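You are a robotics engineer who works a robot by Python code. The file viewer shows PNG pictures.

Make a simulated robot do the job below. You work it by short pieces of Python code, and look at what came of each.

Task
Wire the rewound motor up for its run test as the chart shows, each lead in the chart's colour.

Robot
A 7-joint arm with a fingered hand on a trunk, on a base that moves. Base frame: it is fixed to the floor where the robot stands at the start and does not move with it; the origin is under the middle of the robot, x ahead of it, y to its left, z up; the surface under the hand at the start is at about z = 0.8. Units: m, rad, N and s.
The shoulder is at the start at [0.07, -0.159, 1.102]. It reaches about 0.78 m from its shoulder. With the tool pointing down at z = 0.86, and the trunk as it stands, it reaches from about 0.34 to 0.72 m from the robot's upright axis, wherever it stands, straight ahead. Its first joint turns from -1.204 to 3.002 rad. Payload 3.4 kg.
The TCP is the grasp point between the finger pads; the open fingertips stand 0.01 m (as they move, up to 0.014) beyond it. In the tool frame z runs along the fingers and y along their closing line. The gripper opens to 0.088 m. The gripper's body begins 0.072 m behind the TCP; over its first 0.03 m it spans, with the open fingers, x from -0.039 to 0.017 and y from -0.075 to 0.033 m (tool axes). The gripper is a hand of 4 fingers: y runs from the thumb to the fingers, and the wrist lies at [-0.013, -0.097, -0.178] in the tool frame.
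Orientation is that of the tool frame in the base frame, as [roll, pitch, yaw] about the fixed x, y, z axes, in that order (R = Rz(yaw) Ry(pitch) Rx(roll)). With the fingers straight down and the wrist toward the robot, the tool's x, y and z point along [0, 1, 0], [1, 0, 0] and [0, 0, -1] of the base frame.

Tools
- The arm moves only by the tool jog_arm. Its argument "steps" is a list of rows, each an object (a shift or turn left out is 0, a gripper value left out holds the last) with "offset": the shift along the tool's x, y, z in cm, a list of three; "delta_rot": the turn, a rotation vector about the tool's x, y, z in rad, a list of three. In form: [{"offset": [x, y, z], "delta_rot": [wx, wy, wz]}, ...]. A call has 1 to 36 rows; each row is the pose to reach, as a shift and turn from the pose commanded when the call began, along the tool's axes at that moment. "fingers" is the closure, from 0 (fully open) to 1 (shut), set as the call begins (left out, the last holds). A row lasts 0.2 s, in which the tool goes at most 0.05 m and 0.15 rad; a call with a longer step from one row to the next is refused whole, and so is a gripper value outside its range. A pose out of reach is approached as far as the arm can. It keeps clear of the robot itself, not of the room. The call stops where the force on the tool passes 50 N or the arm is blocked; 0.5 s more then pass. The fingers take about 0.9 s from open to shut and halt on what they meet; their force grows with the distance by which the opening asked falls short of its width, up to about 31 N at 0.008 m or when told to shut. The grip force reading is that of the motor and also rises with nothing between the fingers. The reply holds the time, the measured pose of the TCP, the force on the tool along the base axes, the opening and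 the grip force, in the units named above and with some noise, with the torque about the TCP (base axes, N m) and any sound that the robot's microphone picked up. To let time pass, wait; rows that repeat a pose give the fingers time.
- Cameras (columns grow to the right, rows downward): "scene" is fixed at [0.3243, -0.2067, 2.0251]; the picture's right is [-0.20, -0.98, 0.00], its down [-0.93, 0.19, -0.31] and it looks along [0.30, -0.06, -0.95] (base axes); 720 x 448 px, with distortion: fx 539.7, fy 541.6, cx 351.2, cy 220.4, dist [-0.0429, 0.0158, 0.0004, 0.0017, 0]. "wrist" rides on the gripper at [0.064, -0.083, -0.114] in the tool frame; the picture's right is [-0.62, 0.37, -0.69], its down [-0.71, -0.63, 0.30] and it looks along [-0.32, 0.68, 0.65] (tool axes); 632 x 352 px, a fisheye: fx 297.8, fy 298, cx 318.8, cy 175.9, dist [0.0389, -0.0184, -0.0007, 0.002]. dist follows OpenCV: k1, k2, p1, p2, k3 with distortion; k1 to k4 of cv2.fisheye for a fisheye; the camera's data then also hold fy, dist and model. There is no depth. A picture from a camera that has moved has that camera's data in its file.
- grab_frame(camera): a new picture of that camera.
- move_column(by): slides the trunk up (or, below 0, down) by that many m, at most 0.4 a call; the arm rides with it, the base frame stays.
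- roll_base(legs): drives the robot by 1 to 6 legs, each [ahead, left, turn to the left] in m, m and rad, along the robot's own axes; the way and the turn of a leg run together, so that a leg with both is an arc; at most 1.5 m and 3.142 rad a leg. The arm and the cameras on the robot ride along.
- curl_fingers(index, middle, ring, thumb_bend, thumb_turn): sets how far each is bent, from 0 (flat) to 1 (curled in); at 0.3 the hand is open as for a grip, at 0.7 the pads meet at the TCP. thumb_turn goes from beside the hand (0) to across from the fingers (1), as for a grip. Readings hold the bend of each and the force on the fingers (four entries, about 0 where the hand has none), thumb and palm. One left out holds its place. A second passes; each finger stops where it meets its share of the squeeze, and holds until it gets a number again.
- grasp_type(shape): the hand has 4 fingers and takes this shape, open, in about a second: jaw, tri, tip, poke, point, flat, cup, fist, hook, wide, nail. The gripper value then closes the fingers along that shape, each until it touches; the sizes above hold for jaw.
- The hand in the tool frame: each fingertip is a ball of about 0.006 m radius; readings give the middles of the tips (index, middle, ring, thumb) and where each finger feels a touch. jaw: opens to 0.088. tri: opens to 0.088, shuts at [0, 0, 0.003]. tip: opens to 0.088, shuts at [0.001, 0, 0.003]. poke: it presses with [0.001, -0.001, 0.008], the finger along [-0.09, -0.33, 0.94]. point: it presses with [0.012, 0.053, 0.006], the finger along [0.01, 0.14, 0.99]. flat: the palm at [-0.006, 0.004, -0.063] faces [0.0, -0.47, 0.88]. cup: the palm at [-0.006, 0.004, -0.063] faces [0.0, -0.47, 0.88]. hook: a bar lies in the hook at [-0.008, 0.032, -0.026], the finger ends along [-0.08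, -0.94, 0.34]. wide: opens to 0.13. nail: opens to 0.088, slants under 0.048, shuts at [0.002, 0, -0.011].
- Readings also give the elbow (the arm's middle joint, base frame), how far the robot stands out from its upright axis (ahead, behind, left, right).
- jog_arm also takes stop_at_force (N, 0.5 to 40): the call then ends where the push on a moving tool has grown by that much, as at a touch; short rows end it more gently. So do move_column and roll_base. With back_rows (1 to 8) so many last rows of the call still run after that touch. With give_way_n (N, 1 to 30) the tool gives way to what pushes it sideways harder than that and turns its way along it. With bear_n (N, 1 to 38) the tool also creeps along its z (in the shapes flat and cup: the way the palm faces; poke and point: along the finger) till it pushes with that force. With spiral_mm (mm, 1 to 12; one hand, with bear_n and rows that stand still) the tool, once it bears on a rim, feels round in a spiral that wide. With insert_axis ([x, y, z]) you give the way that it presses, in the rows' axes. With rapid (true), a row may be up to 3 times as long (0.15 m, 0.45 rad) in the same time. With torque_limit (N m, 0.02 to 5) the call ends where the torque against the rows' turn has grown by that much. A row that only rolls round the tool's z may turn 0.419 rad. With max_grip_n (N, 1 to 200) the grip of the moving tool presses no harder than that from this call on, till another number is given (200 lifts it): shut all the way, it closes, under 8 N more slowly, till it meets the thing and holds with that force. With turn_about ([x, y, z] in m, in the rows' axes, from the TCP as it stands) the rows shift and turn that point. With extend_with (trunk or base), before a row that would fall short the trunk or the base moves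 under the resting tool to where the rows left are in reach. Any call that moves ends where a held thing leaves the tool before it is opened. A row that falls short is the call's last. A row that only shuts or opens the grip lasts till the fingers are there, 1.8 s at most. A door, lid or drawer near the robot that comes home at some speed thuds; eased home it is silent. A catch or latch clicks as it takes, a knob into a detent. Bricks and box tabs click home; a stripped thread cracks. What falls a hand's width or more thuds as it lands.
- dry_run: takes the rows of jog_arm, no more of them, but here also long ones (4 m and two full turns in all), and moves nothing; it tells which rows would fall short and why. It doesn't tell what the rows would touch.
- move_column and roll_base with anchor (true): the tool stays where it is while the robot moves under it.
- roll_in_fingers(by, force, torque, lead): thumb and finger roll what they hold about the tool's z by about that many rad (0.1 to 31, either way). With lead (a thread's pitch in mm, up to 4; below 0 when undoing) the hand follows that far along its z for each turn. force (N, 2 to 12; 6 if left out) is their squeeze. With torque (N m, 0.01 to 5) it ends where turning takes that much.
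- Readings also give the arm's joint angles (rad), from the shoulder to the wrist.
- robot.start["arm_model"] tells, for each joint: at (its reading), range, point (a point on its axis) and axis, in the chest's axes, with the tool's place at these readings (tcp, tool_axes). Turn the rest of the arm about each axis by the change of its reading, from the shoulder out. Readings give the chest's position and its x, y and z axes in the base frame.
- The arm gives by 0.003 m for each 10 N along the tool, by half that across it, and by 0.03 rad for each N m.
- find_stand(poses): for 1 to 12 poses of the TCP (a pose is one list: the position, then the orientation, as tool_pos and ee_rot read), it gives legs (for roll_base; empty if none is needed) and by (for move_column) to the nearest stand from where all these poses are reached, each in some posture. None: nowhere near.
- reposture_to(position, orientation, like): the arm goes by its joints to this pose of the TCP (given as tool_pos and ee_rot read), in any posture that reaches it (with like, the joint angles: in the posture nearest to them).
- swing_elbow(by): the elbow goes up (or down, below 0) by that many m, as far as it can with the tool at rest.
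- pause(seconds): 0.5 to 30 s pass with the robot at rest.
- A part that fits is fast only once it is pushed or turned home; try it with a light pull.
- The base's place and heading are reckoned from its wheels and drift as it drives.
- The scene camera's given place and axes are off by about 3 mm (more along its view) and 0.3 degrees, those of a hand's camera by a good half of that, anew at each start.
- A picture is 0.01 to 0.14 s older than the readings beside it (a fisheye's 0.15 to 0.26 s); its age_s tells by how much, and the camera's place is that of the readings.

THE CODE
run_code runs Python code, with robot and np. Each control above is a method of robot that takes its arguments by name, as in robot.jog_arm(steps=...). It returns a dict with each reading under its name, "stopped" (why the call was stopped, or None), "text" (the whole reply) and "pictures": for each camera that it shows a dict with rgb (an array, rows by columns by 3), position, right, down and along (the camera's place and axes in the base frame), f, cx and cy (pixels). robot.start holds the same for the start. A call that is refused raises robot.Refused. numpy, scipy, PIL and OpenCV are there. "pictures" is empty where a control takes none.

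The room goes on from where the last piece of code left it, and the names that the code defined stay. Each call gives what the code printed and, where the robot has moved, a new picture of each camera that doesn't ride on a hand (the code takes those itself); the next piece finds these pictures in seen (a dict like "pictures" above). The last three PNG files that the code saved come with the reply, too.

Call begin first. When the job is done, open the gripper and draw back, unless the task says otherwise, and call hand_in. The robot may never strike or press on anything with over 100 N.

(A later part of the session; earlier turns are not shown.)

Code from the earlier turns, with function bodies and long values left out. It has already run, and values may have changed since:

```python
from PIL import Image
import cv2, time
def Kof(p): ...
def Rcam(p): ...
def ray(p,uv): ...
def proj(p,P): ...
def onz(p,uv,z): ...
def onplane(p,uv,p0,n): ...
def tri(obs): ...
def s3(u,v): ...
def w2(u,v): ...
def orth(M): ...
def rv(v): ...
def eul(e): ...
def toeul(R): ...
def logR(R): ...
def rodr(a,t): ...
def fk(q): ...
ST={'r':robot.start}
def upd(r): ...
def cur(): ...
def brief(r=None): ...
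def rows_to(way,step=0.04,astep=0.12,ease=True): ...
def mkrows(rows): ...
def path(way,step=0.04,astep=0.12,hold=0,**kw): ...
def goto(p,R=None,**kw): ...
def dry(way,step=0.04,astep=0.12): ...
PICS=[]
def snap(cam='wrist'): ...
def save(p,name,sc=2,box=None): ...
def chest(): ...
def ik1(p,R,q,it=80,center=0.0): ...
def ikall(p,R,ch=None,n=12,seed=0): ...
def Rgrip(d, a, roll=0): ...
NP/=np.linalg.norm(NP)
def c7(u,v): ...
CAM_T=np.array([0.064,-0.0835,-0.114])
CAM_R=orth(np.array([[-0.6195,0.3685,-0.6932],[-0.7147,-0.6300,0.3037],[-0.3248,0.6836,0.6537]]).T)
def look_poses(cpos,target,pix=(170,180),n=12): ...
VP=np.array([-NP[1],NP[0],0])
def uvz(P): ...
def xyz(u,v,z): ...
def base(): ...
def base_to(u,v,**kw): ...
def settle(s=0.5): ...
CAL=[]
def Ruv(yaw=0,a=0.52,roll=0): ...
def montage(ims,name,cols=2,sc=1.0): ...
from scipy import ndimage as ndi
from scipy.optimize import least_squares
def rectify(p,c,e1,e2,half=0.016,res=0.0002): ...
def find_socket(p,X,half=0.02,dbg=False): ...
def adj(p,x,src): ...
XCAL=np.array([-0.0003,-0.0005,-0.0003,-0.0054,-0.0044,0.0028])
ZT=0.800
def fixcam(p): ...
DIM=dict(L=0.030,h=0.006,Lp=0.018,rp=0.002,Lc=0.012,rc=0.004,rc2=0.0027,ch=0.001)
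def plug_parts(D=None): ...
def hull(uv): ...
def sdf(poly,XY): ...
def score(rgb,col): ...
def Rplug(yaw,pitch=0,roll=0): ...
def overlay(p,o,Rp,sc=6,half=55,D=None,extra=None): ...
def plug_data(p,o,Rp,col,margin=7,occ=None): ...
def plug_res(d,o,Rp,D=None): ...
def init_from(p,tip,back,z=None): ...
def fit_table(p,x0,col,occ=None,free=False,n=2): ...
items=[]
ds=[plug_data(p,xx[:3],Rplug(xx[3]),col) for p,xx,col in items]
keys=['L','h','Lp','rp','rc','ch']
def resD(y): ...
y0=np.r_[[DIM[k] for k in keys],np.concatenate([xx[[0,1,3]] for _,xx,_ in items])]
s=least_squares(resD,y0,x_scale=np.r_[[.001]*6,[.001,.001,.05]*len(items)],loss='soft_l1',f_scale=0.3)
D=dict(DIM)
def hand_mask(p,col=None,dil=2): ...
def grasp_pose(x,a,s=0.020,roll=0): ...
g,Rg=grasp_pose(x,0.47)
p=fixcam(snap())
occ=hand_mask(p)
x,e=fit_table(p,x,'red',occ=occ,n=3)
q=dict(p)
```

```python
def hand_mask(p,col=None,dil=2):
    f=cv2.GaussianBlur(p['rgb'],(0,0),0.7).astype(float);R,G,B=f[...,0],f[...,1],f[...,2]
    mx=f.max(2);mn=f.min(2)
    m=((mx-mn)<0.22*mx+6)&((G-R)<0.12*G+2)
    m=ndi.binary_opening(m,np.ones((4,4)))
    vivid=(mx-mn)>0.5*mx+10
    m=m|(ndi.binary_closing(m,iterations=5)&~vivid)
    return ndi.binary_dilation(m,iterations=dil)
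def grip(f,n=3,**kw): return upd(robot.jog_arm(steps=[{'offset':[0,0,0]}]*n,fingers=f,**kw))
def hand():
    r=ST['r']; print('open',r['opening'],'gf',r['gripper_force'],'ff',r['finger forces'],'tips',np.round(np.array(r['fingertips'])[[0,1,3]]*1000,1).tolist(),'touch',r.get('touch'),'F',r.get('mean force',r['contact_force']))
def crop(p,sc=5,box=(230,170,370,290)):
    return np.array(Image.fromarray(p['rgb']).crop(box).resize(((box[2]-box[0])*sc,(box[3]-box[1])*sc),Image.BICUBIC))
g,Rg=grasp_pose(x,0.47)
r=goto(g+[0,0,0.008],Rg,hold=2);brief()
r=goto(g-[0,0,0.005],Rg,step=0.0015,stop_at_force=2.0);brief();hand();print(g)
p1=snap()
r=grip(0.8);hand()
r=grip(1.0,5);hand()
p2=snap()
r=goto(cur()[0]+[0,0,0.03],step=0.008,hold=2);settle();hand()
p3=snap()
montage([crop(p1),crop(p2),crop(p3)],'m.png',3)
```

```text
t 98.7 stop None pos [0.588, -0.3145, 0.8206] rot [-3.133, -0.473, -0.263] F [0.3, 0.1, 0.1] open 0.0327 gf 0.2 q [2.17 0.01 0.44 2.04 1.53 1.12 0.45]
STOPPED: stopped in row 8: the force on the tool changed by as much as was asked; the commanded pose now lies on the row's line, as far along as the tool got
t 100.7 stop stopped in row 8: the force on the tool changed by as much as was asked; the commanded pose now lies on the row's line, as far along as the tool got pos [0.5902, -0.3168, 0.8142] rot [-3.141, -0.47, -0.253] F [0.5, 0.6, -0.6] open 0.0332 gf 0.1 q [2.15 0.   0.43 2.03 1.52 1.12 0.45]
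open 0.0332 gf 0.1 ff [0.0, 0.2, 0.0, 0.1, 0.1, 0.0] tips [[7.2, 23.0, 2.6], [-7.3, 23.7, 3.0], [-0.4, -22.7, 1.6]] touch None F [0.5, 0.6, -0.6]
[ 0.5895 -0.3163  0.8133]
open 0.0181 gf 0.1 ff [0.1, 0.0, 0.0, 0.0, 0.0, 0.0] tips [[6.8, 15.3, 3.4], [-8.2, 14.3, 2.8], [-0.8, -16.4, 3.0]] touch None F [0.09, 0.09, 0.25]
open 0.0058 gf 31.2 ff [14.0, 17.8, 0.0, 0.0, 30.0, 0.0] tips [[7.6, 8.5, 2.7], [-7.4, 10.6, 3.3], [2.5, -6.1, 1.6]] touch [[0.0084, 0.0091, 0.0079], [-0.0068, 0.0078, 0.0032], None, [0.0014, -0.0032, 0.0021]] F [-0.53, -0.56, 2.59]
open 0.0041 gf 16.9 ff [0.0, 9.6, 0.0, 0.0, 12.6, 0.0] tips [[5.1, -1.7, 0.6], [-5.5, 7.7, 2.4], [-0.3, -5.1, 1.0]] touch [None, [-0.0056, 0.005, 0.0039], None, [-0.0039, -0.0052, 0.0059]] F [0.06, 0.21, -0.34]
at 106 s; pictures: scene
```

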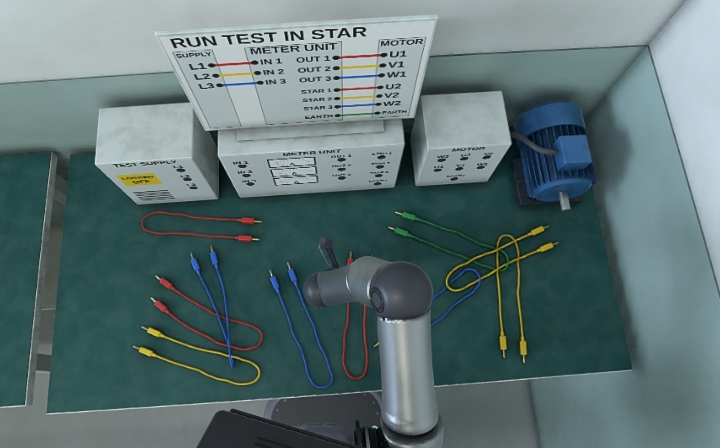

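View /workdir/runs/start0/m.png

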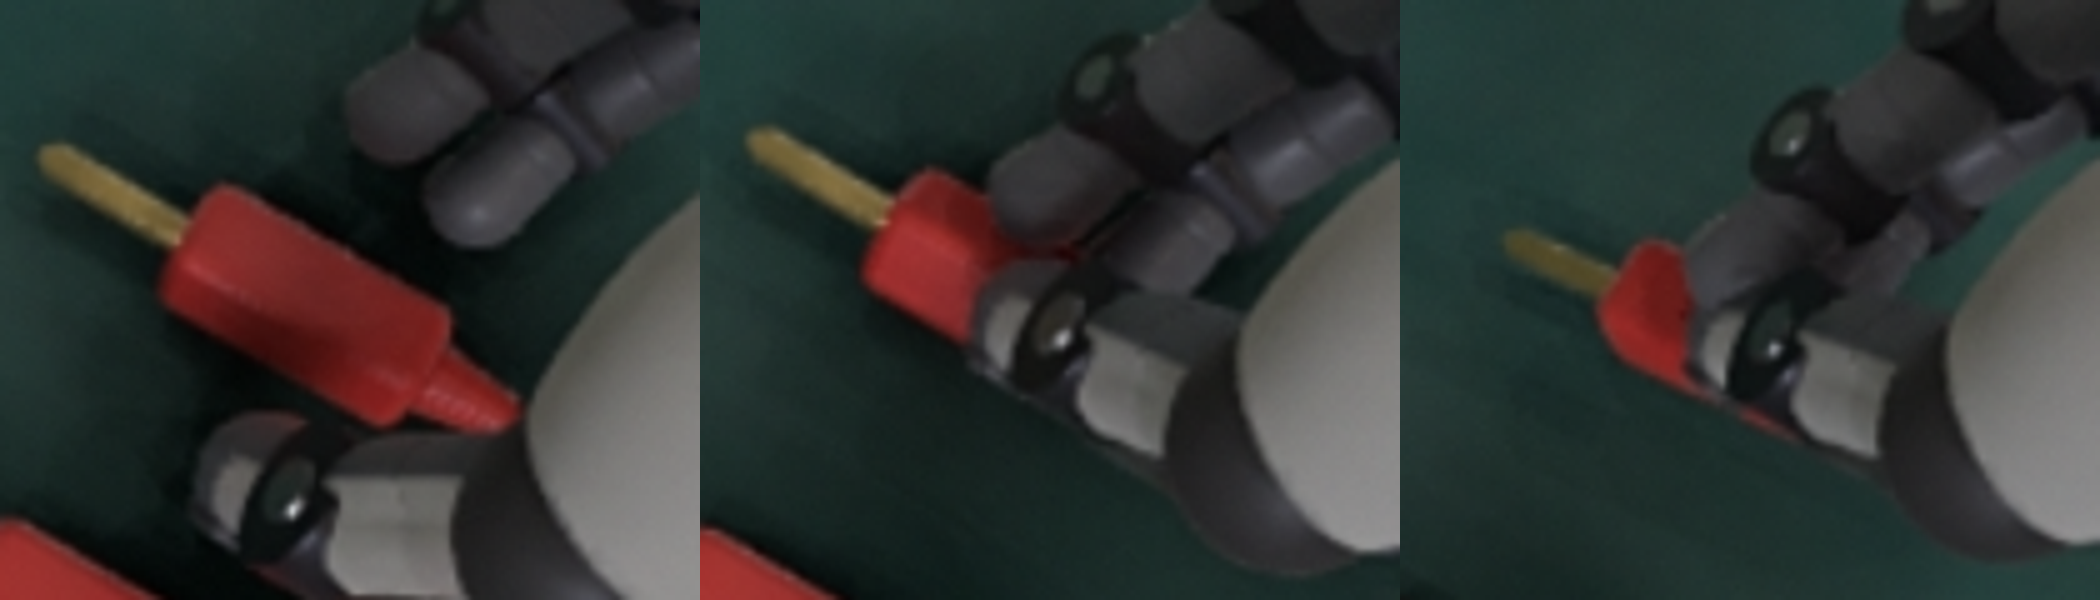

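```python
r=goto(cur()[0]-[0,0,0.018],step=0.004);brief();hand()
r=grip(0.62,4);hand()
r=goto(g+[0,0,0.02],Rg,hold=1);settle()
p=fixcam(snap()); occ=hand_mask(p)
x,e=fit_table(p,x,'red',occ=occ,n=4);print(x,e)
save(overlay(p,x[:3],Rplug(x[3])),'m.png',1)
```

```text
t 107.7 stop None pos [0.5902, -0.3157, 0.8255] rot [3.141, -0.47, -0.254] F [0.0, 0.4, 0.1] open 0.0041 gf 18.1 q [2.18 0.02 0.44 2.05 1.53 1.13 0.43]
open 0.0041 gf 18.1 ff [0.1, 9.9, 0.0, 0.1, 12.3, 0.0] tips [[5.1, -1.7, 0.6], [-5.5, 7.7, 2.4], [-0.3, -5.1, 1.0]] touch [None, [-0.0062, 0.0049, 0.0042], None, [-0.0033, -0.0056, 0.0066]] F [0.0, 0.4, 0.1]
open 0.0335 gf 0.0 ff [0.0, 0.0, 0.0, 0.1, 0.1, 0.0] tips [[6.8, 21.6, 3.2], [-7.1, 22.6, 3.1], [-0.1, -22.6, 1.4]] touch None F [0.03, 0.15, 0.18]
[ 0.6084 -0.3242  0.8061 -0.3213] 0.1483843246872892
at 110 s; pictures: scene, m.png
```

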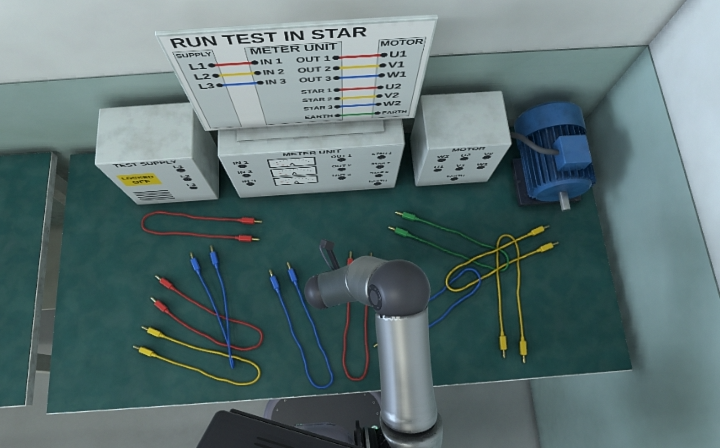

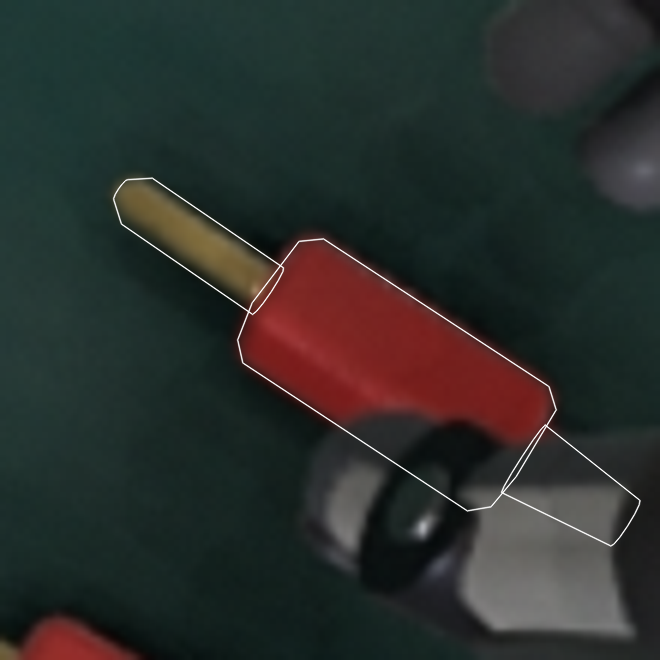

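```python
def fit_hand(p,o,Rp,col,n=3,occ=None,prior=None):
    # returns plug pose in world, 6 dof
    occ=hand_mask(p) if occ is None else occ
    for it in range(n):
        d=plug_data(p,o,Rp,col,occ=occ)
        def f(y):
            r=plug_res(d,o+y[:3],Rp@rv(y[3:]))
            return np.r_[r,y[:3]/0.003*0.3,y[3:]/0.1*0.3]
        s=least_squares(f,np.zeros(6),x_scale=[.001]*3+[.05]*3,loss='soft_l1',f_scale=0.3)
        o,Rp=o+s.x[:3],Rp@rv(s.x[3:])
    return o,Rp,np.sqrt(np.mean(s.fun**2))
def cam_tool(p):
    # picture with the camera placed in the tool frame
    q=dict(p); q['position']=CAM_T+CAM_R@XCAL[:3]; q['right'],q['down'],q['along']=(CAM_R@rv(XCAL[3:6])).T; q['fixed']=True
    return q
def show_hand(o,Rp):
    d=Rp[:,0]; print('in hand: face',np.round(o*1000,1),'tip',np.round((o+0.018*d)*1000,1),'tilt',round(np.degrees(np.arctan2(d[2],d[0])),1),'yaw',round(np.degrees(np.arcsin(d[1])),1),'roll',round(np.degrees(np.arcsin(Rp[1,2])),1))
def descend(g,Rg,F=3.0):
    r=goto(g+[0,0,0.004],Rg,hold=1)
    for i in range(14):
        ff=sum(ST['r']['finger forces'][:5])
        if ff>F: break
        t,R=cur()
        dz=0.0015 if ff<0.6 else 0.0008
        upd(robot.jog_arm(steps=[{'offset':list(R.T@[0,0,-dz]*100)}]))
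    print('down: TCP-g',np.round((cur()[0]-g)*1000,1),'ff',ST['r']['finger forces'])
def in_hand_from_table(x,p):
    t,R=p['tool']; q=fixcam(p); ct=cam_tool(p)
    # tool pose consistent with the camera
    Rt=Rcam(q)@Rcam(ct).T; tt=q['position']-Rt@ct['position']
    return Rt.T@(x[:3]-tt),Rt.T@Rplug(x[3])
g,Rg=grasp_pose(x,0.40,s=0.019)
descend(g,Rg,3.0);hand()
p1=snap()
r=grip(0.8);hand()
r=grip(1.0,6,max_grip_n=10);hand()
p2=snap()
r=goto(cur()[0]+[0,0,0.03],step=0.008,hold=2);settle();hand()
p3=snap()
o,Rp=in_hand_from_table(x,p1);show_hand(o,Rp)
o2,Rp2,e=fit_hand(cam_tool(p2),o,Rp,'red');show_hand(o2,Rp2)
o3,Rp3,e=fit_hand(cam_tool(p3),o2,Rp2,'red');show_hand(o3,Rp3)
montage([overlay(cam_tool(p1),o,Rp,sc=5),overlay(cam_tool(p2),o2,Rp2,sc=5),overlay(cam_tool(p3),o3,Rp3,sc=5)],'m.png',3)
```

```text
down: TCP-g [0.2 1.  0.2] ff [0.0, 3.0, 0.0, 0.1, 0.1, 0.0]
open 0.0333 gf 0.1 ff [0.0, 3.0, 0.0, 0.1, 0.1, 0.0] tips [[6.8, 21.6, 3.2], [-7.1, 22.6, 3.1], [-0.1, -22.6, 1.4]] touch [None, [-0.0087, 0.022, 0.0111], None, None] F [0.9, 0.0, 4.5]
open 0.0162 gf 0.0 ff [0.1, 3.0, 0.0, 0.0, 0.0, 0.0] tips [[7.2, 14.8, 3.5], [-7.2, 13.9, 2.5], [0.3, -15.8, 3.1]] touch [None, [-0.0099, 0.0123, 0.0103], None, None] F [-0.05, -0.33, 2.64]
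open 0.0077 gf 9.8 ff [4.8, 8.0, 0.0, 0.0, 9.7, 0.0] tips [[8.2, 9.6, 3.2], [-7.4, 10.5, 3.0], [0.2, -9.3, 0.9]] touch [[0.0073, 0.0063, 0.0045], [-0.0095, 0.0079, 0.0058], None, [0.0001, -0.0043, 0.0033]] F [-0.6, -0.78, 3.91]
open 0.0075 gf 6.8 ff [3.0, 3.4, 0.1, 0.0, 7.0, 0.0] tips [[8.2, 9.6, 3.2], [-7.6, 9.7, 3.7], [-0.1, -9.8, 2.3]] touch [[0.0067, 0.0053, 0.0034], [-0.0074, 0.0062, 0.0032], None, [0.0003, -0.0053, 0.0031]] F [-0.29, -0.05, -0.1]
in hand: face [16.   0.9 14.3] tip [32.6  1.  21.3] tilt 22.8 yaw 0.2 roll 0.4
in hand: face [16.4 -0.4 13.8] tip [32.2  0.4 22.6] tilt 29.0 yaw 2.6 roll 12.8
in hand: face [16.5 -0.2 14.4] tip [32.4  0.6 22.8] tilt 27.8 yaw 2.7 roll 12.9
at 118 s; pictures: scene, m.png
```

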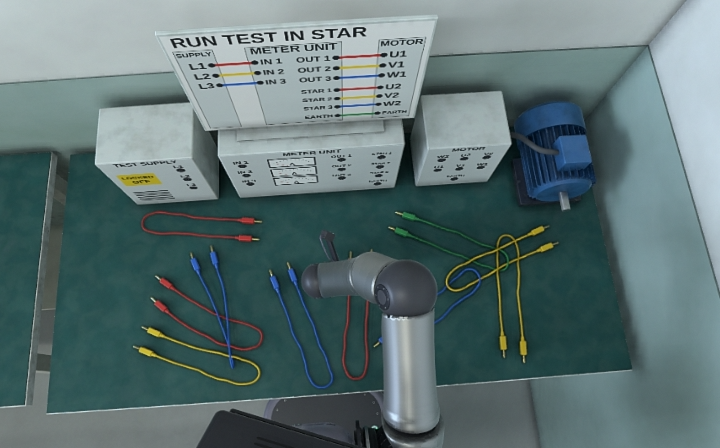

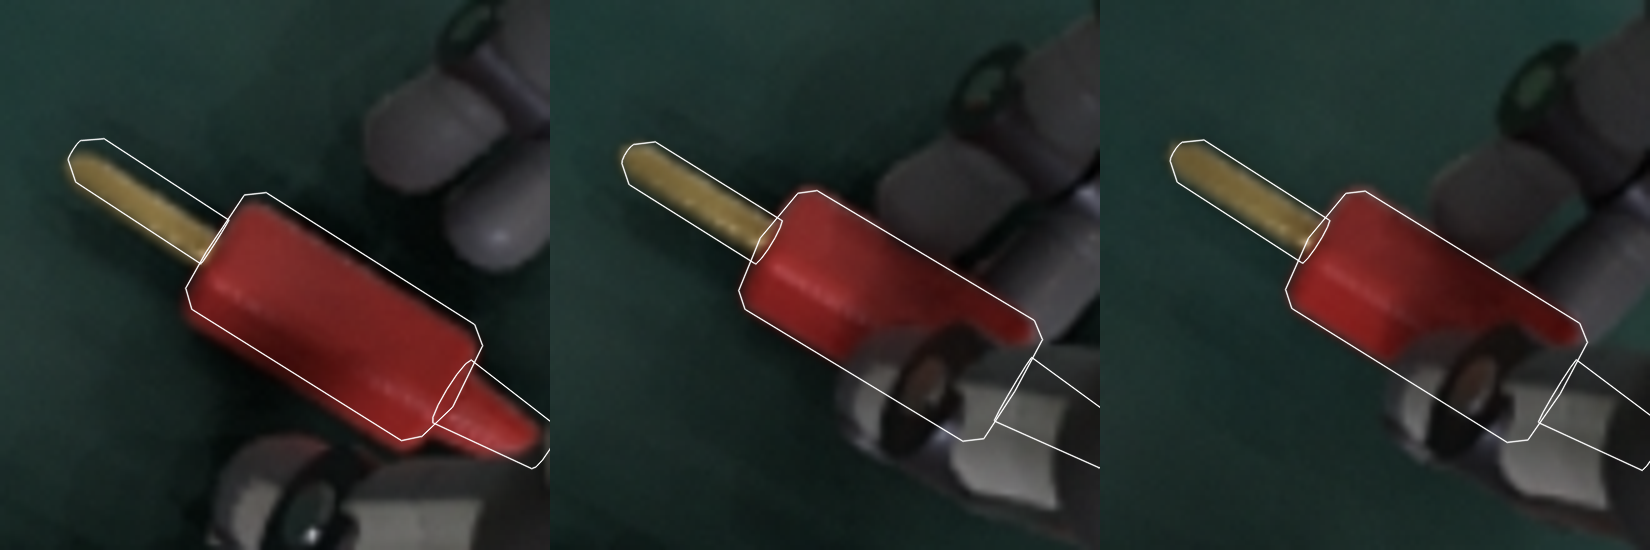

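```python
r=goto(cur()[0]-[0,0,0.018],step=0.008,hold=1)
ims=[]
for F in (15,20,28):
    r=grip(1.0,6,max_grip_n=F);settle();hand()
    p=snap();o3,Rp3,e=fit_hand(cam_tool(p),o3,Rp3,'red');show_hand(o3,Rp3);ims.append(overlay(cam_tool(p),o3,Rp3,sc=5))
montage(ims,'m.png',3)
```

```text
open 0.0069 gf 10.5 ff [4.9, 4.9, 0.0, 0.1, 10.3, 0.0] tips [[6.5, 10.0, 3.5], [-7.1, 10.1, 2.9], [0.0, -9.3, 1.7]] touch [[0.0056, 0.0062, 0.0049], [-0.0071, 0.0065, 0.0028], None, [0.0001, -0.0047, 0.0031]] F [0.51, 0.06, -0.22]
in hand: face [16.3 -2.1 13.3] tip [31.8 -1.7 22.6] tilt 30.9 yaw 1.3 roll 13.0
open 0.0064 gf 13.5 ff [5.4, 8.6, 0.0, 0.0, 12.4, 0.0] tips [[5.5, 7.0, 2.4], [-6.2, 11.1, 4.6], [1.2, -7.1, 2.0]] touch [[0.0047, 0.0071, 0.0083], [-0.0063, 0.0065, 0.0036], None, [0.0004, -0.0038, 0.0025]] F [0.46, -0.2, -0.14]
in hand: face [13.3  0.1 18.5] tip [27.1  0.9 29.9] tilt 39.7 yaw 2.7 roll 13.7
open 0.0047 gf 19.3 ff [6.9, 12.0, 0.0, 0.1, 17.5, 0.1] tips [[5.5, 7.0, 2.4], [-8.1, 11.2, 4.0], [0.7, -7.0, 1.6]] touch [[0.0048, 0.0081, 0.009], [-0.0059, 0.0082, 0.0026], None, [0.0002, -0.0041, 0.0029]] F [0.09, 0.28, -0.43]
in hand: face [12.2  0.3 19.4] tip [25.4  1.1 31.6] tilt 42.5 yaw 2.6 roll 14.6
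at 125 s; pictures: scene, m.png
```

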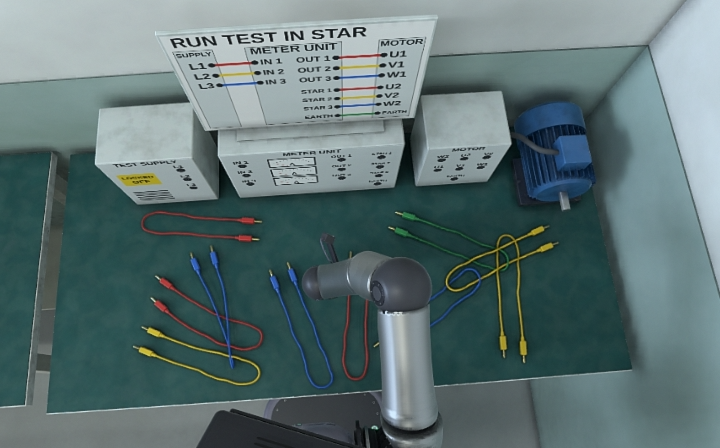

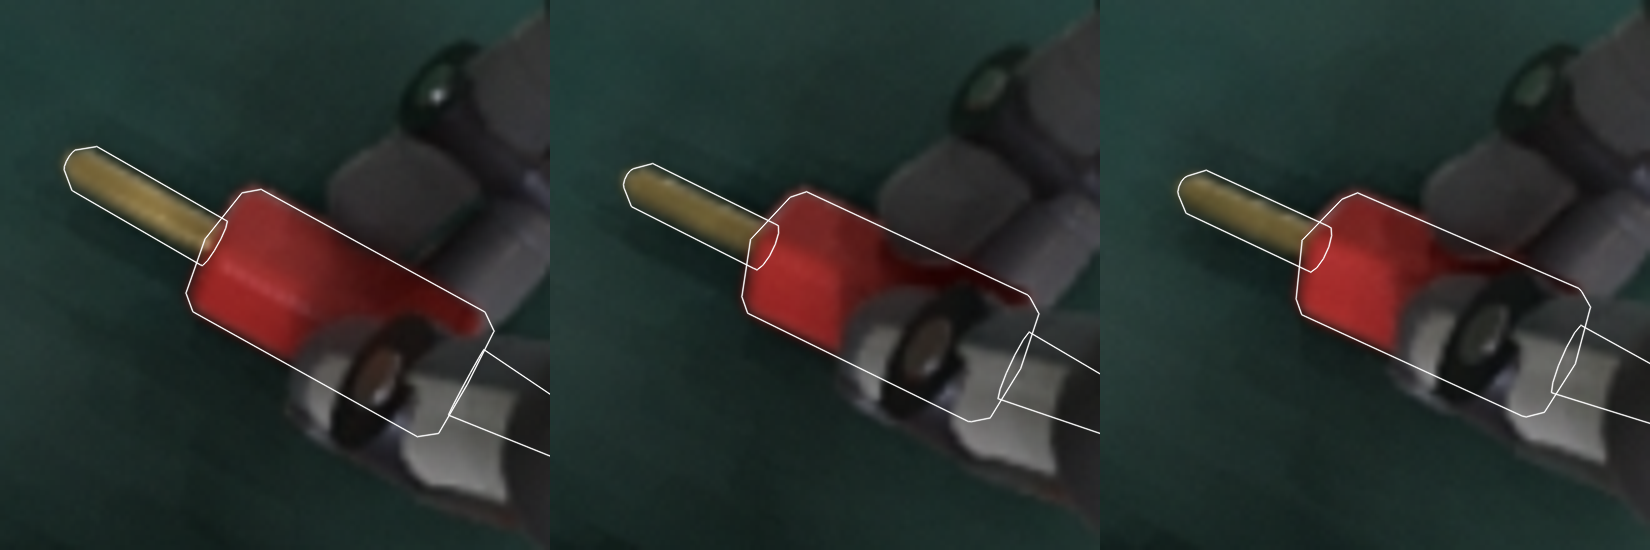

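```python
r=goto(cur()[0]-[0,0,0.003],step=0.004);r=grip(0.62,4)
r=goto(cur()[0]+[0,0,0.04],hold=1)
r=upd(robot.grasp_type(shape='tip'));r=grip(0.62,4)
def grasp_tip(x,a,s=0.020,roll=0):
    d=np.array([np.cos(x[3]),np.sin(x[3]),0]); R=Rgrip(d,a,roll)
    tips=np.array([x[0],x[1],ZT+0.0075])-d*s
    return tips-R@[0.0005,0,0.003],R
g,Rg=grasp_tip(x,0.62)
r=goto(g+[0,0,0.022],Rg,hold=1);settle()
p=fixcam(snap()); occ=hand_mask(p)
x,e=fit_table(p,x,'red',occ=occ,n=4);print(x,e)
ims=[overlay(p,x[:3],Rplug(x[3]),sc=5)]
g,Rg=grasp_tip(x,0.62)
descend(g,Rg,2.0);hand()
p1=fixcam(snap());x,e=fit_table(p1,x,'red',occ=hand_mask(p1),n=2)
r=grip(0.8);hand()
r=grip(1.0,6,max_grip_n=10);hand()
p2=snap()
r=goto(cur()[0]+[0,0,0.012],step=0.008,hold=2);settle();hand()
p3=snap()
o,Rp=in_hand_from_table(x,p1);show_hand(o,Rp)
o2,Rp2,e=fit_hand(cam_tool(p2),o,Rp,'red');show_hand(o2,Rp2)
o3,Rp3,e=fit_hand(cam_tool(p3),o2,Rp2,'red');show_hand(o3,Rp3)
ims+=[overlay(cam_tool(p1),o,Rp,sc=5),overlay(cam_tool(p2),o2,Rp2,sc=5),overlay(cam_tool(p3),o3,Rp3,sc=5)]
for F in (20,30):
    r=grip(1.0,6,max_grip_n=F);settle();hand()
    p=snap();o3,Rp3,e=fit_hand(cam_tool(p),o3,Rp3,'red');show_hand(o3,Rp3);ims.append(overlay(cam_tool(p),o3,Rp3,sc=5))
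montage(ims,'m.png',3)
```

```text
[ 0.6103 -0.326   0.8061 -0.3543] 0.09537636433582566
down: TCP-g [-1.2 -0.  -0.1] ff [2.5, 0.1, 0.0, 0.1, 1.0, 0.0]
open 0.0345 gf 0.1 ff [2.5, 0.1, 0.0, 0.1, 1.0, 0.0] tips [[-0.2, 22.8, 3.2], [-7.7, -3.3, -40.5], [0.6, -22.6, 1.7]] touch [[-0.0033, 0.0243, 0.0093], None, None, [-0.0042, -0.0243, 0.0093]] F [-0.4, -0.2, 3.0]
open 0.0202 gf 14.2 ff [18.0, 0.0, 0.0, 0.0, 18.9, 0.0] tips [[2.1, 6.8, -0.1], [-7.2, -2.9, -42.4], [0.9, -11.1, 0.7]] touch [[0.0012, 0.0049, 0.001], None, None, [0.0013, -0.007, 0.0008]] F [-0.82, 0.06, 3.37]
open 0.0149 gf 7.5 ff [4.0, 0.0, 0.0, 0.0, 5.6, 0.0] tips [[0.8, 8.7, 2.0], [-6.6, -1.9, -48.9], [1.5, -12.0, 2.2]] touch [[0.0008, 0.0056, 0.0018], None, None, [-0.0009, -0.0087, 0.0044]] F [0.05, -0.2, 1.59]
open 0.0115 gf 4.6 ff [3.4, 0.0, 0.0, 0.0, 3.5, 0.0] tips [[0.7, 8.5, 3.2], [-7.0, -1.9, -47.3], [1.5, -12.0, 2.2]] touch [[0.001, 0.0053, 0.0032], None, None, [0.0013, -0.0074, 0.0019]] F [0.37, -0.29, -0.12]
in hand: face [16.2 -0.4 16.5] tip [30.7 -0.4 27. ] tilt 35.9 yaw -0.1 roll -0.2
in hand: face [17.9 -2.7 13.8] tip [31.3 -2.1 25.7] tilt 41.5 yaw 1.9 roll 11.9
in hand: face [16.9 -2.7 16. ] tip [30.7 -2.5 27.5] tilt 39.8 yaw 0.4 roll 12.2
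open 0.0102 gf 9.4 ff [7.2, 0.0, 0.1, 0.1, 7.2, 0.0] tips [[1.5, 8.7, 2.9], [-7.1, -2.3, -48.3], [0.9, -11.1, 2.0]] touch [[0.0015, 0.005, 0.0032], None, None, [0.0011, -0.0074, 0.002]] F [0.16, 0.72, -0.06]
in hand: face [16.9 -2.7 16. ] tip [30.7 -2.5 27.5] tilt 39.8 yaw 0.4 roll 12.2
open 0.008 gf 13.7 ff [12.2, 0.0, 0.0, 0.1, 12.2, 0.0] tips [[5.1, 8.2, 2.9], [-7.7, -1.0, -49.6], [0.5, -10.8, 2.0]] touch [[0.0045, 0.0049, 0.0031], None, None, [0.0015, -0.0071, 0.0018]] F [-0.16, 0.15, -0.04]
in hand: face [20.9 -1.9 15.2] tip [35.9 -1.7 25. ] tilt 33.1 yaw 0.6 roll 12.5
at 143 s; pictures: scene, m.png
```

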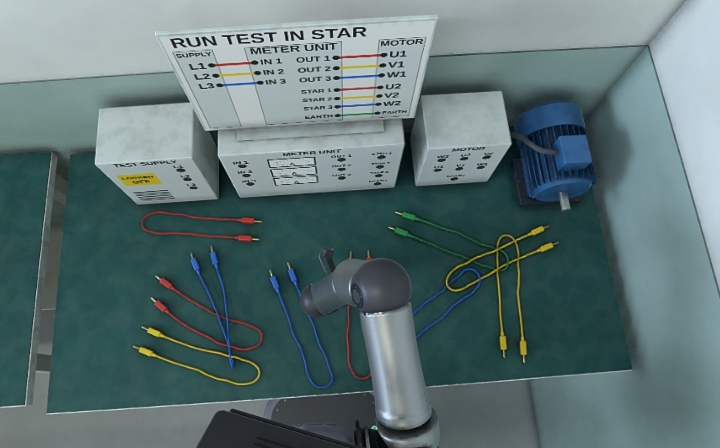

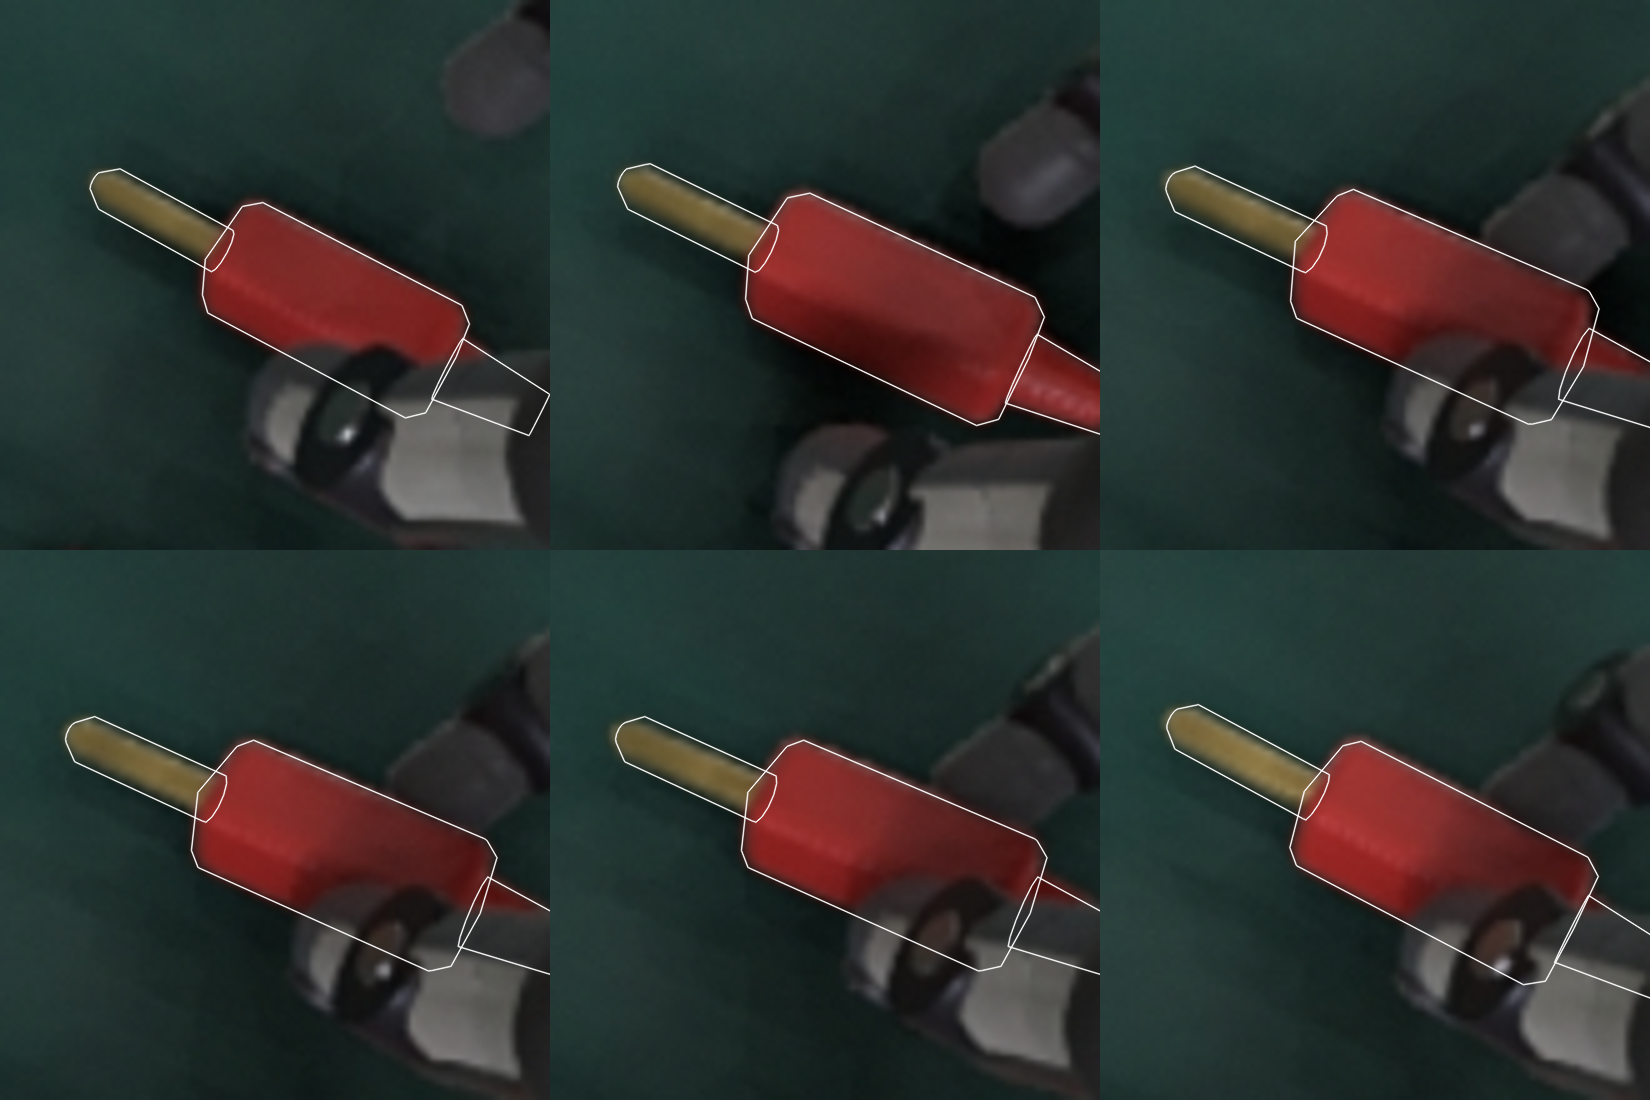

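```python
r=goto(cur()[0]-[0,0,0.011],step=0.004);r=grip(0.62,4)
r=goto(g+[0,0,0.018],Rg,hold=1);settle()
p=fixcam(snap()); x,e=fit_table(p,x,'red',occ=hand_mask(p),n=4);print(x,e)
g,Rg=grasp_tip(x,0.62,s=0.019)
r=grip(0.74)
descend(g,Rg,0.8);hand()
r=goto(cur()[0]+[0,0,0.0005]);settle();hand()
p1=fixcam(snap());x,e=fit_table(p1,x,'red',occ=hand_mask(p1),n=2)
r=grip(1.0,8,max_grip_n=8);hand()
r=grip(1.0,4,max_grip_n=20);hand()
p2=snap()
r=goto(cur()[0]+[0,0,0.03],step=0.008,hold=2);settle();hand()
p3=snap()
o,Rp=in_hand_from_table(x,p1);show_hand(o,Rp)
o2,Rp2,e=fit_hand(cam_tool(p2),o,Rp,'red');show_hand(o2,Rp2)
o3,Rp3,e=fit_hand(cam_tool(p3),o2,Rp2,'red');show_hand(o3,Rp3)
ims=[overlay(cam_tool(p1),o,Rp,sc=5),overlay(cam_tool(p2),o2,Rp2,sc=5),overlay(cam_tool(p3),o3,Rp3,sc=5)]
r=path([(cur()[0]+[0,0,0.12],None),(xyz(0.72,-0.19,0.99),Ruv(0,0.62))],step=0.025,hold=2);settle();brief();hand()
p4=snap();OCC=hand_mask(p3)
o4,Rp4,e=fit_hand(cam_tool(p4),o3,Rp3,'red',occ=OCC);show_hand(o4,Rp4)
montage(ims+[overlay(cam_tool(p4),o4,Rp4,sc=5)],'m.png',4);save(p4,'w1.png')
```

```text
[ 0.6123 -0.3259  0.8061 -0.3879] 0.10651592982601245
down: TCP-g [-1.9 -0.1 -0.1] ff [0.5, 0.0, 0.0, 0.0, 2.5, 0.0]
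open 0.0228 gf 0.1 ff [0.5, 0.0, 0.0, 0.0, 2.5, 0.0] tips [[0.0, 18.0, 2.9], [-7.2, -2.4, -38.5], [1.5, -17.7, 2.4]] touch [[-0.0039, 0.0184, 0.0092], None, None, [-0.0046, -0.019, 0.0094]] F [-1.1, 0.3, 2.5]
open 0.0231 gf 0.1 ff [0.9, 0.0, 0.0, 0.0, 2.8, 0.0] tips [[0.1, 17.1, 3.4], [-7.2, -2.4, -38.5], [1.5, -17.7, 2.4]] touch [[-0.0042, 0.0182, 0.0083], None, None, [-0.0038, -0.0185, 0.0089]] F [-0.76, 0.26, 3.3]
open 0.0078 gf 3.4 ff [3.3, 0.1, 0.1, 0.1, 4.5, 0.0] tips [[1.2, 8.5, 3.9], [-6.8, -3.3, -46.6], [1.1, -13.5, 2.5]] touch [[0.0007, 0.0044, 0.0032], None, None, [-0.0002, -0.0105, 0.005]] F [0.11, 0.69, 2.42]
open 0.0065 gf 9.3 ff [8.4, 0.0, 0.0, 0.1, 9.9, 0.0] tips [[1.9, 7.0, 3.5], [-7.5, -2.4, -49.4], [1.2, -11.6, 2.0]] touch [[0.0006, 0.0043, 0.0032], None, None, [0.0014, -0.0084, 0.0037]] F [0.32, 0.43, 1.25]
open 0.0059 gf 9.0 ff [8.5, 0.1, 0.1, 0.0, 8.3, 0.1] tips [[1.9, 7.0, 3.5], [-7.5, -2.4, -49.4], [2.6, -11.6, 2.0]] touch [[0.0022, 0.0037, 0.0045], None, None, [0.002, -0.0079, 0.0026]] F [-0.05, -0.18, -0.14]
in hand: face [16.4 -0.6 16.4] tip [31.1 -0.7 26.9] tilt 35.3 yaw -0.3 roll 0.3
in hand: face [17.4 -4.7 13.7] tip [31.  -4.4 25.5] tilt 41.0 yaw 0.8 roll 12.3
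in hand: face [17.3 -3.6 15.7] tip [31.5 -4.1 26.8] tilt 37.9 yaw -1.4 roll 12.5
t 160.3 stop None pos [0.6899, -0.2798, 0.9923] rot [3.138, -0.62, -0.128] F [-0.6, -0.1, -0.1] open 0.0059 gf 8.8 q [ 2.46  0.08  0.62  1.82  1.67  1.26 -0.01]
open 0.0059 gf 8.8 ff [8.3, 0.0, 0.1, 0.0, 8.3, 0.0] tips [[1.9, 7.0, 3.5], [-7.5, -2.4, -49.4], [3.5, -12.2, 2.6]] touch [[0.0013, 0.0038, 0.004], None, None, [0.0023, -0.0082, 0.0024]] F [-0.1, 0.17, -0.47]
in hand: face [18.3 -1.1 16.4] tip [33.  -0.1 26.7] tilt 35.2 yaw 3.4 roll 13.1
at 160 s; pictures: scene, w1.png
```

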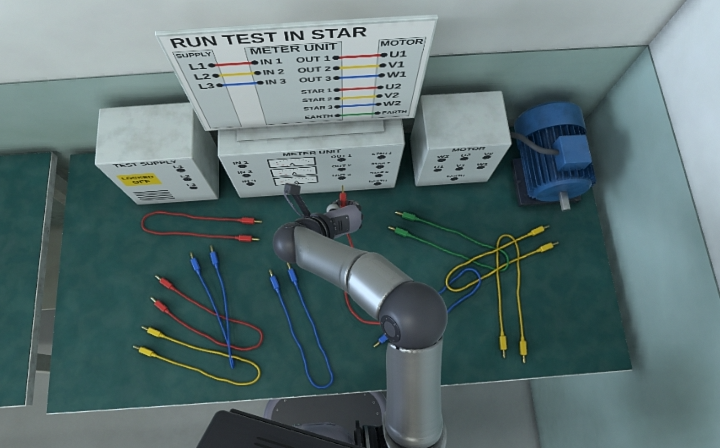

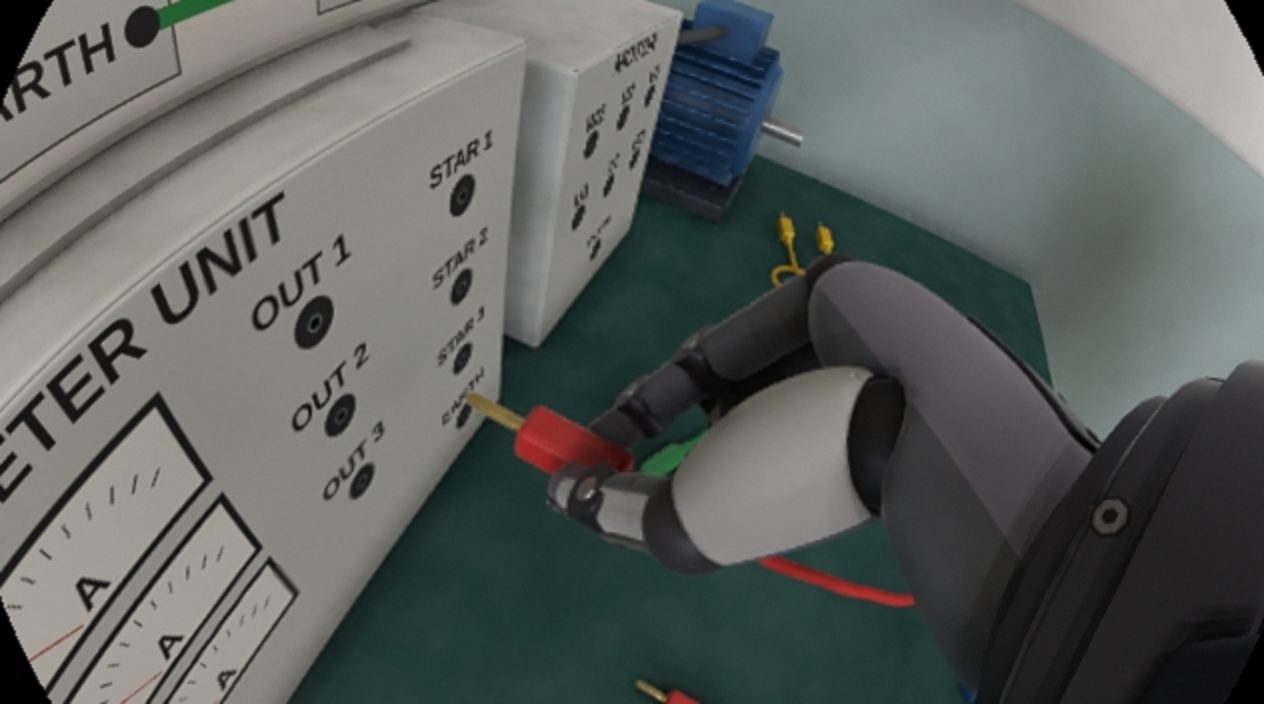

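```python
UP=0.822
SK={'OUT1':(-0.190,0.985),'OUT2':(-0.190,0.935),'OUT3':(-0.190,0.885),'STAR1':(-0.275,0.985),'STAR2':(-0.275,0.935),'STAR3':(-0.275,0.885),'EARTH':(-0.275,0.835),
'W2':(-0.410,0.950),'U2':(-0.460,0.950),'V2':(-0.510,0.950),'U1':(-0.410,0.895),'V1':(-0.460,0.895),'W1':(-0.510,0.895),'MEARTH':(-0.460,0.835)}
SOCK={k:xyz(UP,*v) for k,v in SK.items()}
DRIFT=dict(R=np.eye(3),t=np.zeros(3))   # model = R@odom+t
def movecam(p,R,t):
    q=dict(p); q['position']=R@p['position']+t; q['right'],q['down'],q['along']=(R@Rcam(p)).T; return q
def pert(p,y):
    q=dict(p); q['position']=p['position']+y[:3]; q['right'],q['down'],q['along']=(rv(y[3:6])@Rcam(p)).T; return q
def locate(p,st=0.002,sr=0.004,verbose=True,minc=0.2):
    q0=movecam(fixcam(p),DRIFT['R'],DRIFT['t']); q=q0; y=np.zeros(6)
    for it in range(2):
        ob=[]
        for k,X in SOCK.items():
            d=X-q['position'];dist=np.linalg.norm(d)
            if d@NP/dist<minc or dist>0.45: continue
            f=find_socket(q,X,half=0.024 if it==0 else 0.016)
            if f and 0.008<f[2]<0.0098: ob.append((k,f[0]))
        if not ob: print('no sockets'); return q0,[]
        Xs=np.array([SOCK[k] for k,_ in ob]);U=np.array([u for _,u in ob])
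        s=least_squares(lambda y:np.r_[(proj(pert(q0,y),Xs)-U).ravel()/0.15,y[:3]/st,y[3:]/sr],y,x_scale=[.001]*6,loss='soft_l1',f_scale=2)
        y=s.x;q=pert(q0,y)
    if verbose: print('locate',[k for k,_ in ob],'dt',np.round(y[:3]*1000,1),'dr',np.round(y[3:]*1000,1),'rms px',round(np.sqrt(np.mean(s.fun[:-6]**2))*0.15,2))
    return q,ob
def tool_from_cam(q):
    ct=cam_tool(q); Rt=Rcam(q)@Rcam(ct).T; return q['position']-Rt@ct['position'],Rt
for p in CAL: locate(p)
def touch_mid(n=3):
    a=[]
    for i in range(n):
        r=settle(); t=r.get('touch')
        if t and t[0] is not None and t[3] is not None: a.append([t[0],t[3]])
    a=np.mean(a,0); return a
def fit_hand(p,o,Rp,col,n=3,occ=None,ymid=None,sy=0.0004,syaw=0.025):
    occ=hand_mask(p) if occ is None else occ
    for it in range(n):
        d=plug_data(p,o,Rp,col,occ=occ)
        def f(y):
            oo,RR=o+y[:3],Rp@rv(y[3:]); r=plug_res(d,oo,RR)*0.7
            pr=[RR[1,0]/syaw,RR[1,2]/0.05]
            if ymid is not None:
                k=(ymid-oo)@RR[:,0]; pr.append(((oo+k*RR[:,0])[1]-ymid[1])/sy)
            return np.r_[r,np.repeat(pr,16)/4]
        s=least_squares(f,np.zeros(6),x_scale=[.001]*3+[.05]*3,loss='soft_l1',f_scale=0.3)
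        o,Rp=o+s.x[:3],Rp@rv(s.x[3:])
    return o,Rp,np.sqrt(np.mean(s.fun**2))
tm=touch_mid();print(tm*1000)
o4,Rp4,e=fit_hand(cam_tool(p4),o,Rp,'red',occ=OCC,ymid=tm.mean(0));show_hand(o4,Rp4)
H=dict(o=o4,R=Rp4,col='red',occ=OCC,tm=tm.mean(0))
def aim(name,gap,q,roll=0,dv=0,dz=0,**kw):
    # move so that the pin tip stands gap before the socket, the plug along the panel normal
    tt,Rt=tool_from_cam(q); d=H['R'][:,0]; tip=H['o']+0.018*d
    zt=np.array([0,1.,0]); zt-=d*(zt@d); zt/=np.linalg.norm(zt)
    A=np.c_[d,zt,np.cross(d,zt)]
    yw=rv(NP*roll)@(-VP); Bm=np.c_[NP,yw,np.cross(NP,yw)]
    Rn=Bm@A.T; tn=SOCK[name]-NP*gap+VP*dv+[0,0,dz]-Rn@tip
    t0,R0=cur()
    return t0+R0@Rt.T@(tn-tt),R0@Rt.T@Rn
def tip_err(name,q):
    tt,Rt=tool_from_cam(q); d=Rt@H['R'][:,0]; tip=tt+Rt@H['o']+0.018*d
    e=uvz(tip-SOCK[name])*1000; print(' tip rel',name,'(u,v,z) mm',np.round(e,1),'axis yaw,pitch deg',np.round(np.degrees([np.arcsin(d@VP),np.arcsin(d[2])]),1)); return e
def look(name,refit=True,save_as=None):
    settle(); p=snap(); q,ob=locate(p)
    if refit:
        H['o'],H['R'],e=fit_hand(cam_tool(p),H['o'],H['R'],H['col'],occ=H['occ'],ymid=H['tm'],n=2); show_hand(H['o'],H['R'])
    tip_err(name,q); tt,Rt=tool_from_cam(q)
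    im=overlay(q,tt+Rt@H['o'],Rt@H['R'],sc=5,half=70,extra=[SOCK[name]])
    return q,im
q,im0=look('OUT1')
r=goto(*aim('OUT1',0.012,q),step=0.015,hold=1)
q,im1=look('OUT1')
r=goto(*aim('OUT1',0.005,q),step=0.004,hold=1)
q,im2=look('OUT1')
montage([im1,im2],'m.png');S=snap('scene');save(S,'c1.png',10,(315,145,375,215))
```

```text
locate ['OUT1', 'OUT2', 'OUT3', 'STAR1', 'STAR2', 'STAR3', 'EARTH', 'W2', 'U2', 'V2', 'U1', 'V1'] dt [ 0.9  0.5 -0.9] dr [-3.1  2.2  0.2] rms px 0.04
locate ['OUT1', 'OUT2', 'OUT3', 'STAR1', 'STAR2', 'STAR3', 'EARTH', 'W2', 'U2', 'U1', 'V1', 'W1', 'MEARTH'] dt [ 0.8  0.8 -1. ] dr [-2.1  3.2 -0.1] rms px 0.06
locate ['STAR1', 'STAR2', 'STAR3', 'EARTH', 'W2', 'U2', 'V2', 'U1', 'V1', 'W1', 'MEARTH'] dt [ 0.9  0.8 -0.3] dr [-1.9  3.6 -0.5] rms px 0.07
locate ['W2', 'U2', 'V2', 'U1', 'V1', 'W1', 'MEARTH'] dt [ 1.1 -0.7 -0.4] dr [-2.2  2.7 -0.2] rms px 0.03
locate ['STAR3', 'EARTH', 'W2', 'U2', 'V2', 'U1', 'V1', 'W1', 'MEARTH'] dt [ 1.3  1.3 -1. ] dr [-1.8  1.2  0.7] rms px 0.05
locate ['OUT1', 'OUT2', 'OUT3', 'STAR1', 'STAR2', 'STAR3', 'EARTH', 'W2', 'U2', 'V2', 'U1', 'V1', 'W1'] dt [ 0.1  0.5 -1. ] dr [-3.3 -1.4  1.4] rms px 0.05
locate ['OUT1', 'OUT2', 'OUT3', 'STAR1', 'STAR2', 'STAR3', 'EARTH'] dt [-0.9  0.5 -1.6] dr [-2.8 -3.1  0.7] rms px 0.05
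locate ['OUT2', 'OUT3', 'STAR1', 'STAR2', 'STAR3', 'EARTH', 'W2', 'U2', 'U1', 'V1', 'W1', 'MEARTH'] dt [ 0.   0.2 -0.6] dr [-0.6  1.5  0.9] rms px 0.04
locate ['OUT2', 'OUT3', 'STAR2', 'STAR3', 'EARTH', 'U1', 'V1', 'MEARTH'] dt [ 0.3  0.5 -0.3] dr [-3.6  2.2  0.2] rms px 0.03
[[ 2.2667  3.6667  3.7667]
 [ 3.1333 -7.9333  2.8667]]
in hand: face [18.6 -1.7 15.7] tip [33.9 -1.3 25.2] tilt 31.7 yaw 1.1 roll 0.3
locate ['OUT1', 'OUT2', 'OUT3', 'STAR1', 'STAR2', 'STAR3', 'W2', 'U2', 'U1', 'V1'] dt [ 0.4  1.2 -0.5] dr [-0.4  2.8 -0.1] rms px 0.05
in hand: face [18.1 -1.9 16.1] tip [33.2 -1.7 25.9] tilt 32.8 yaw 0.5 roll 0.3
 tip rel OUT1 (u,v,z) mm [-60.6   2.2   5.5] axis yaw,pitch deg [-0.8  2.6]
locate ['OUT1', 'OUT2', 'OUT3', 'STAR1', 'STAR2', 'STAR3'] dt [-0.6  0.6 -0.8] dr [-0.9  1.7  1.3] rms px 0.06
in hand: face [17.9 -1.8 16.3] tip [32.9 -1.5 26.3] tilt 33.8 yaw 0.8 roll 0.5
 tip rel OUT1 (u,v,z) mm [-11.1   0.   -0.4] axis yaw,pitch deg [-0.2 -0.9]
locate ['OUT1', 'OUT2', 'OUT3', 'STAR1', 'STAR2'] dt [-0.9  0.4 -1.6] dr [-0.8  2.2  1.3] rms px 0.06
in hand: face [18.  -1.7 16.3] tip [32.9 -1.4 26.2] tilt 33.6 yaw 1.0 roll 0.3
 tip rel OUT1 (u,v,z) mm [-5.2  0.4 -1.2] axis yaw,pitch deg [-0.3  0.4]
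at 167 s; pictures: scene, m.png, c1.png
```

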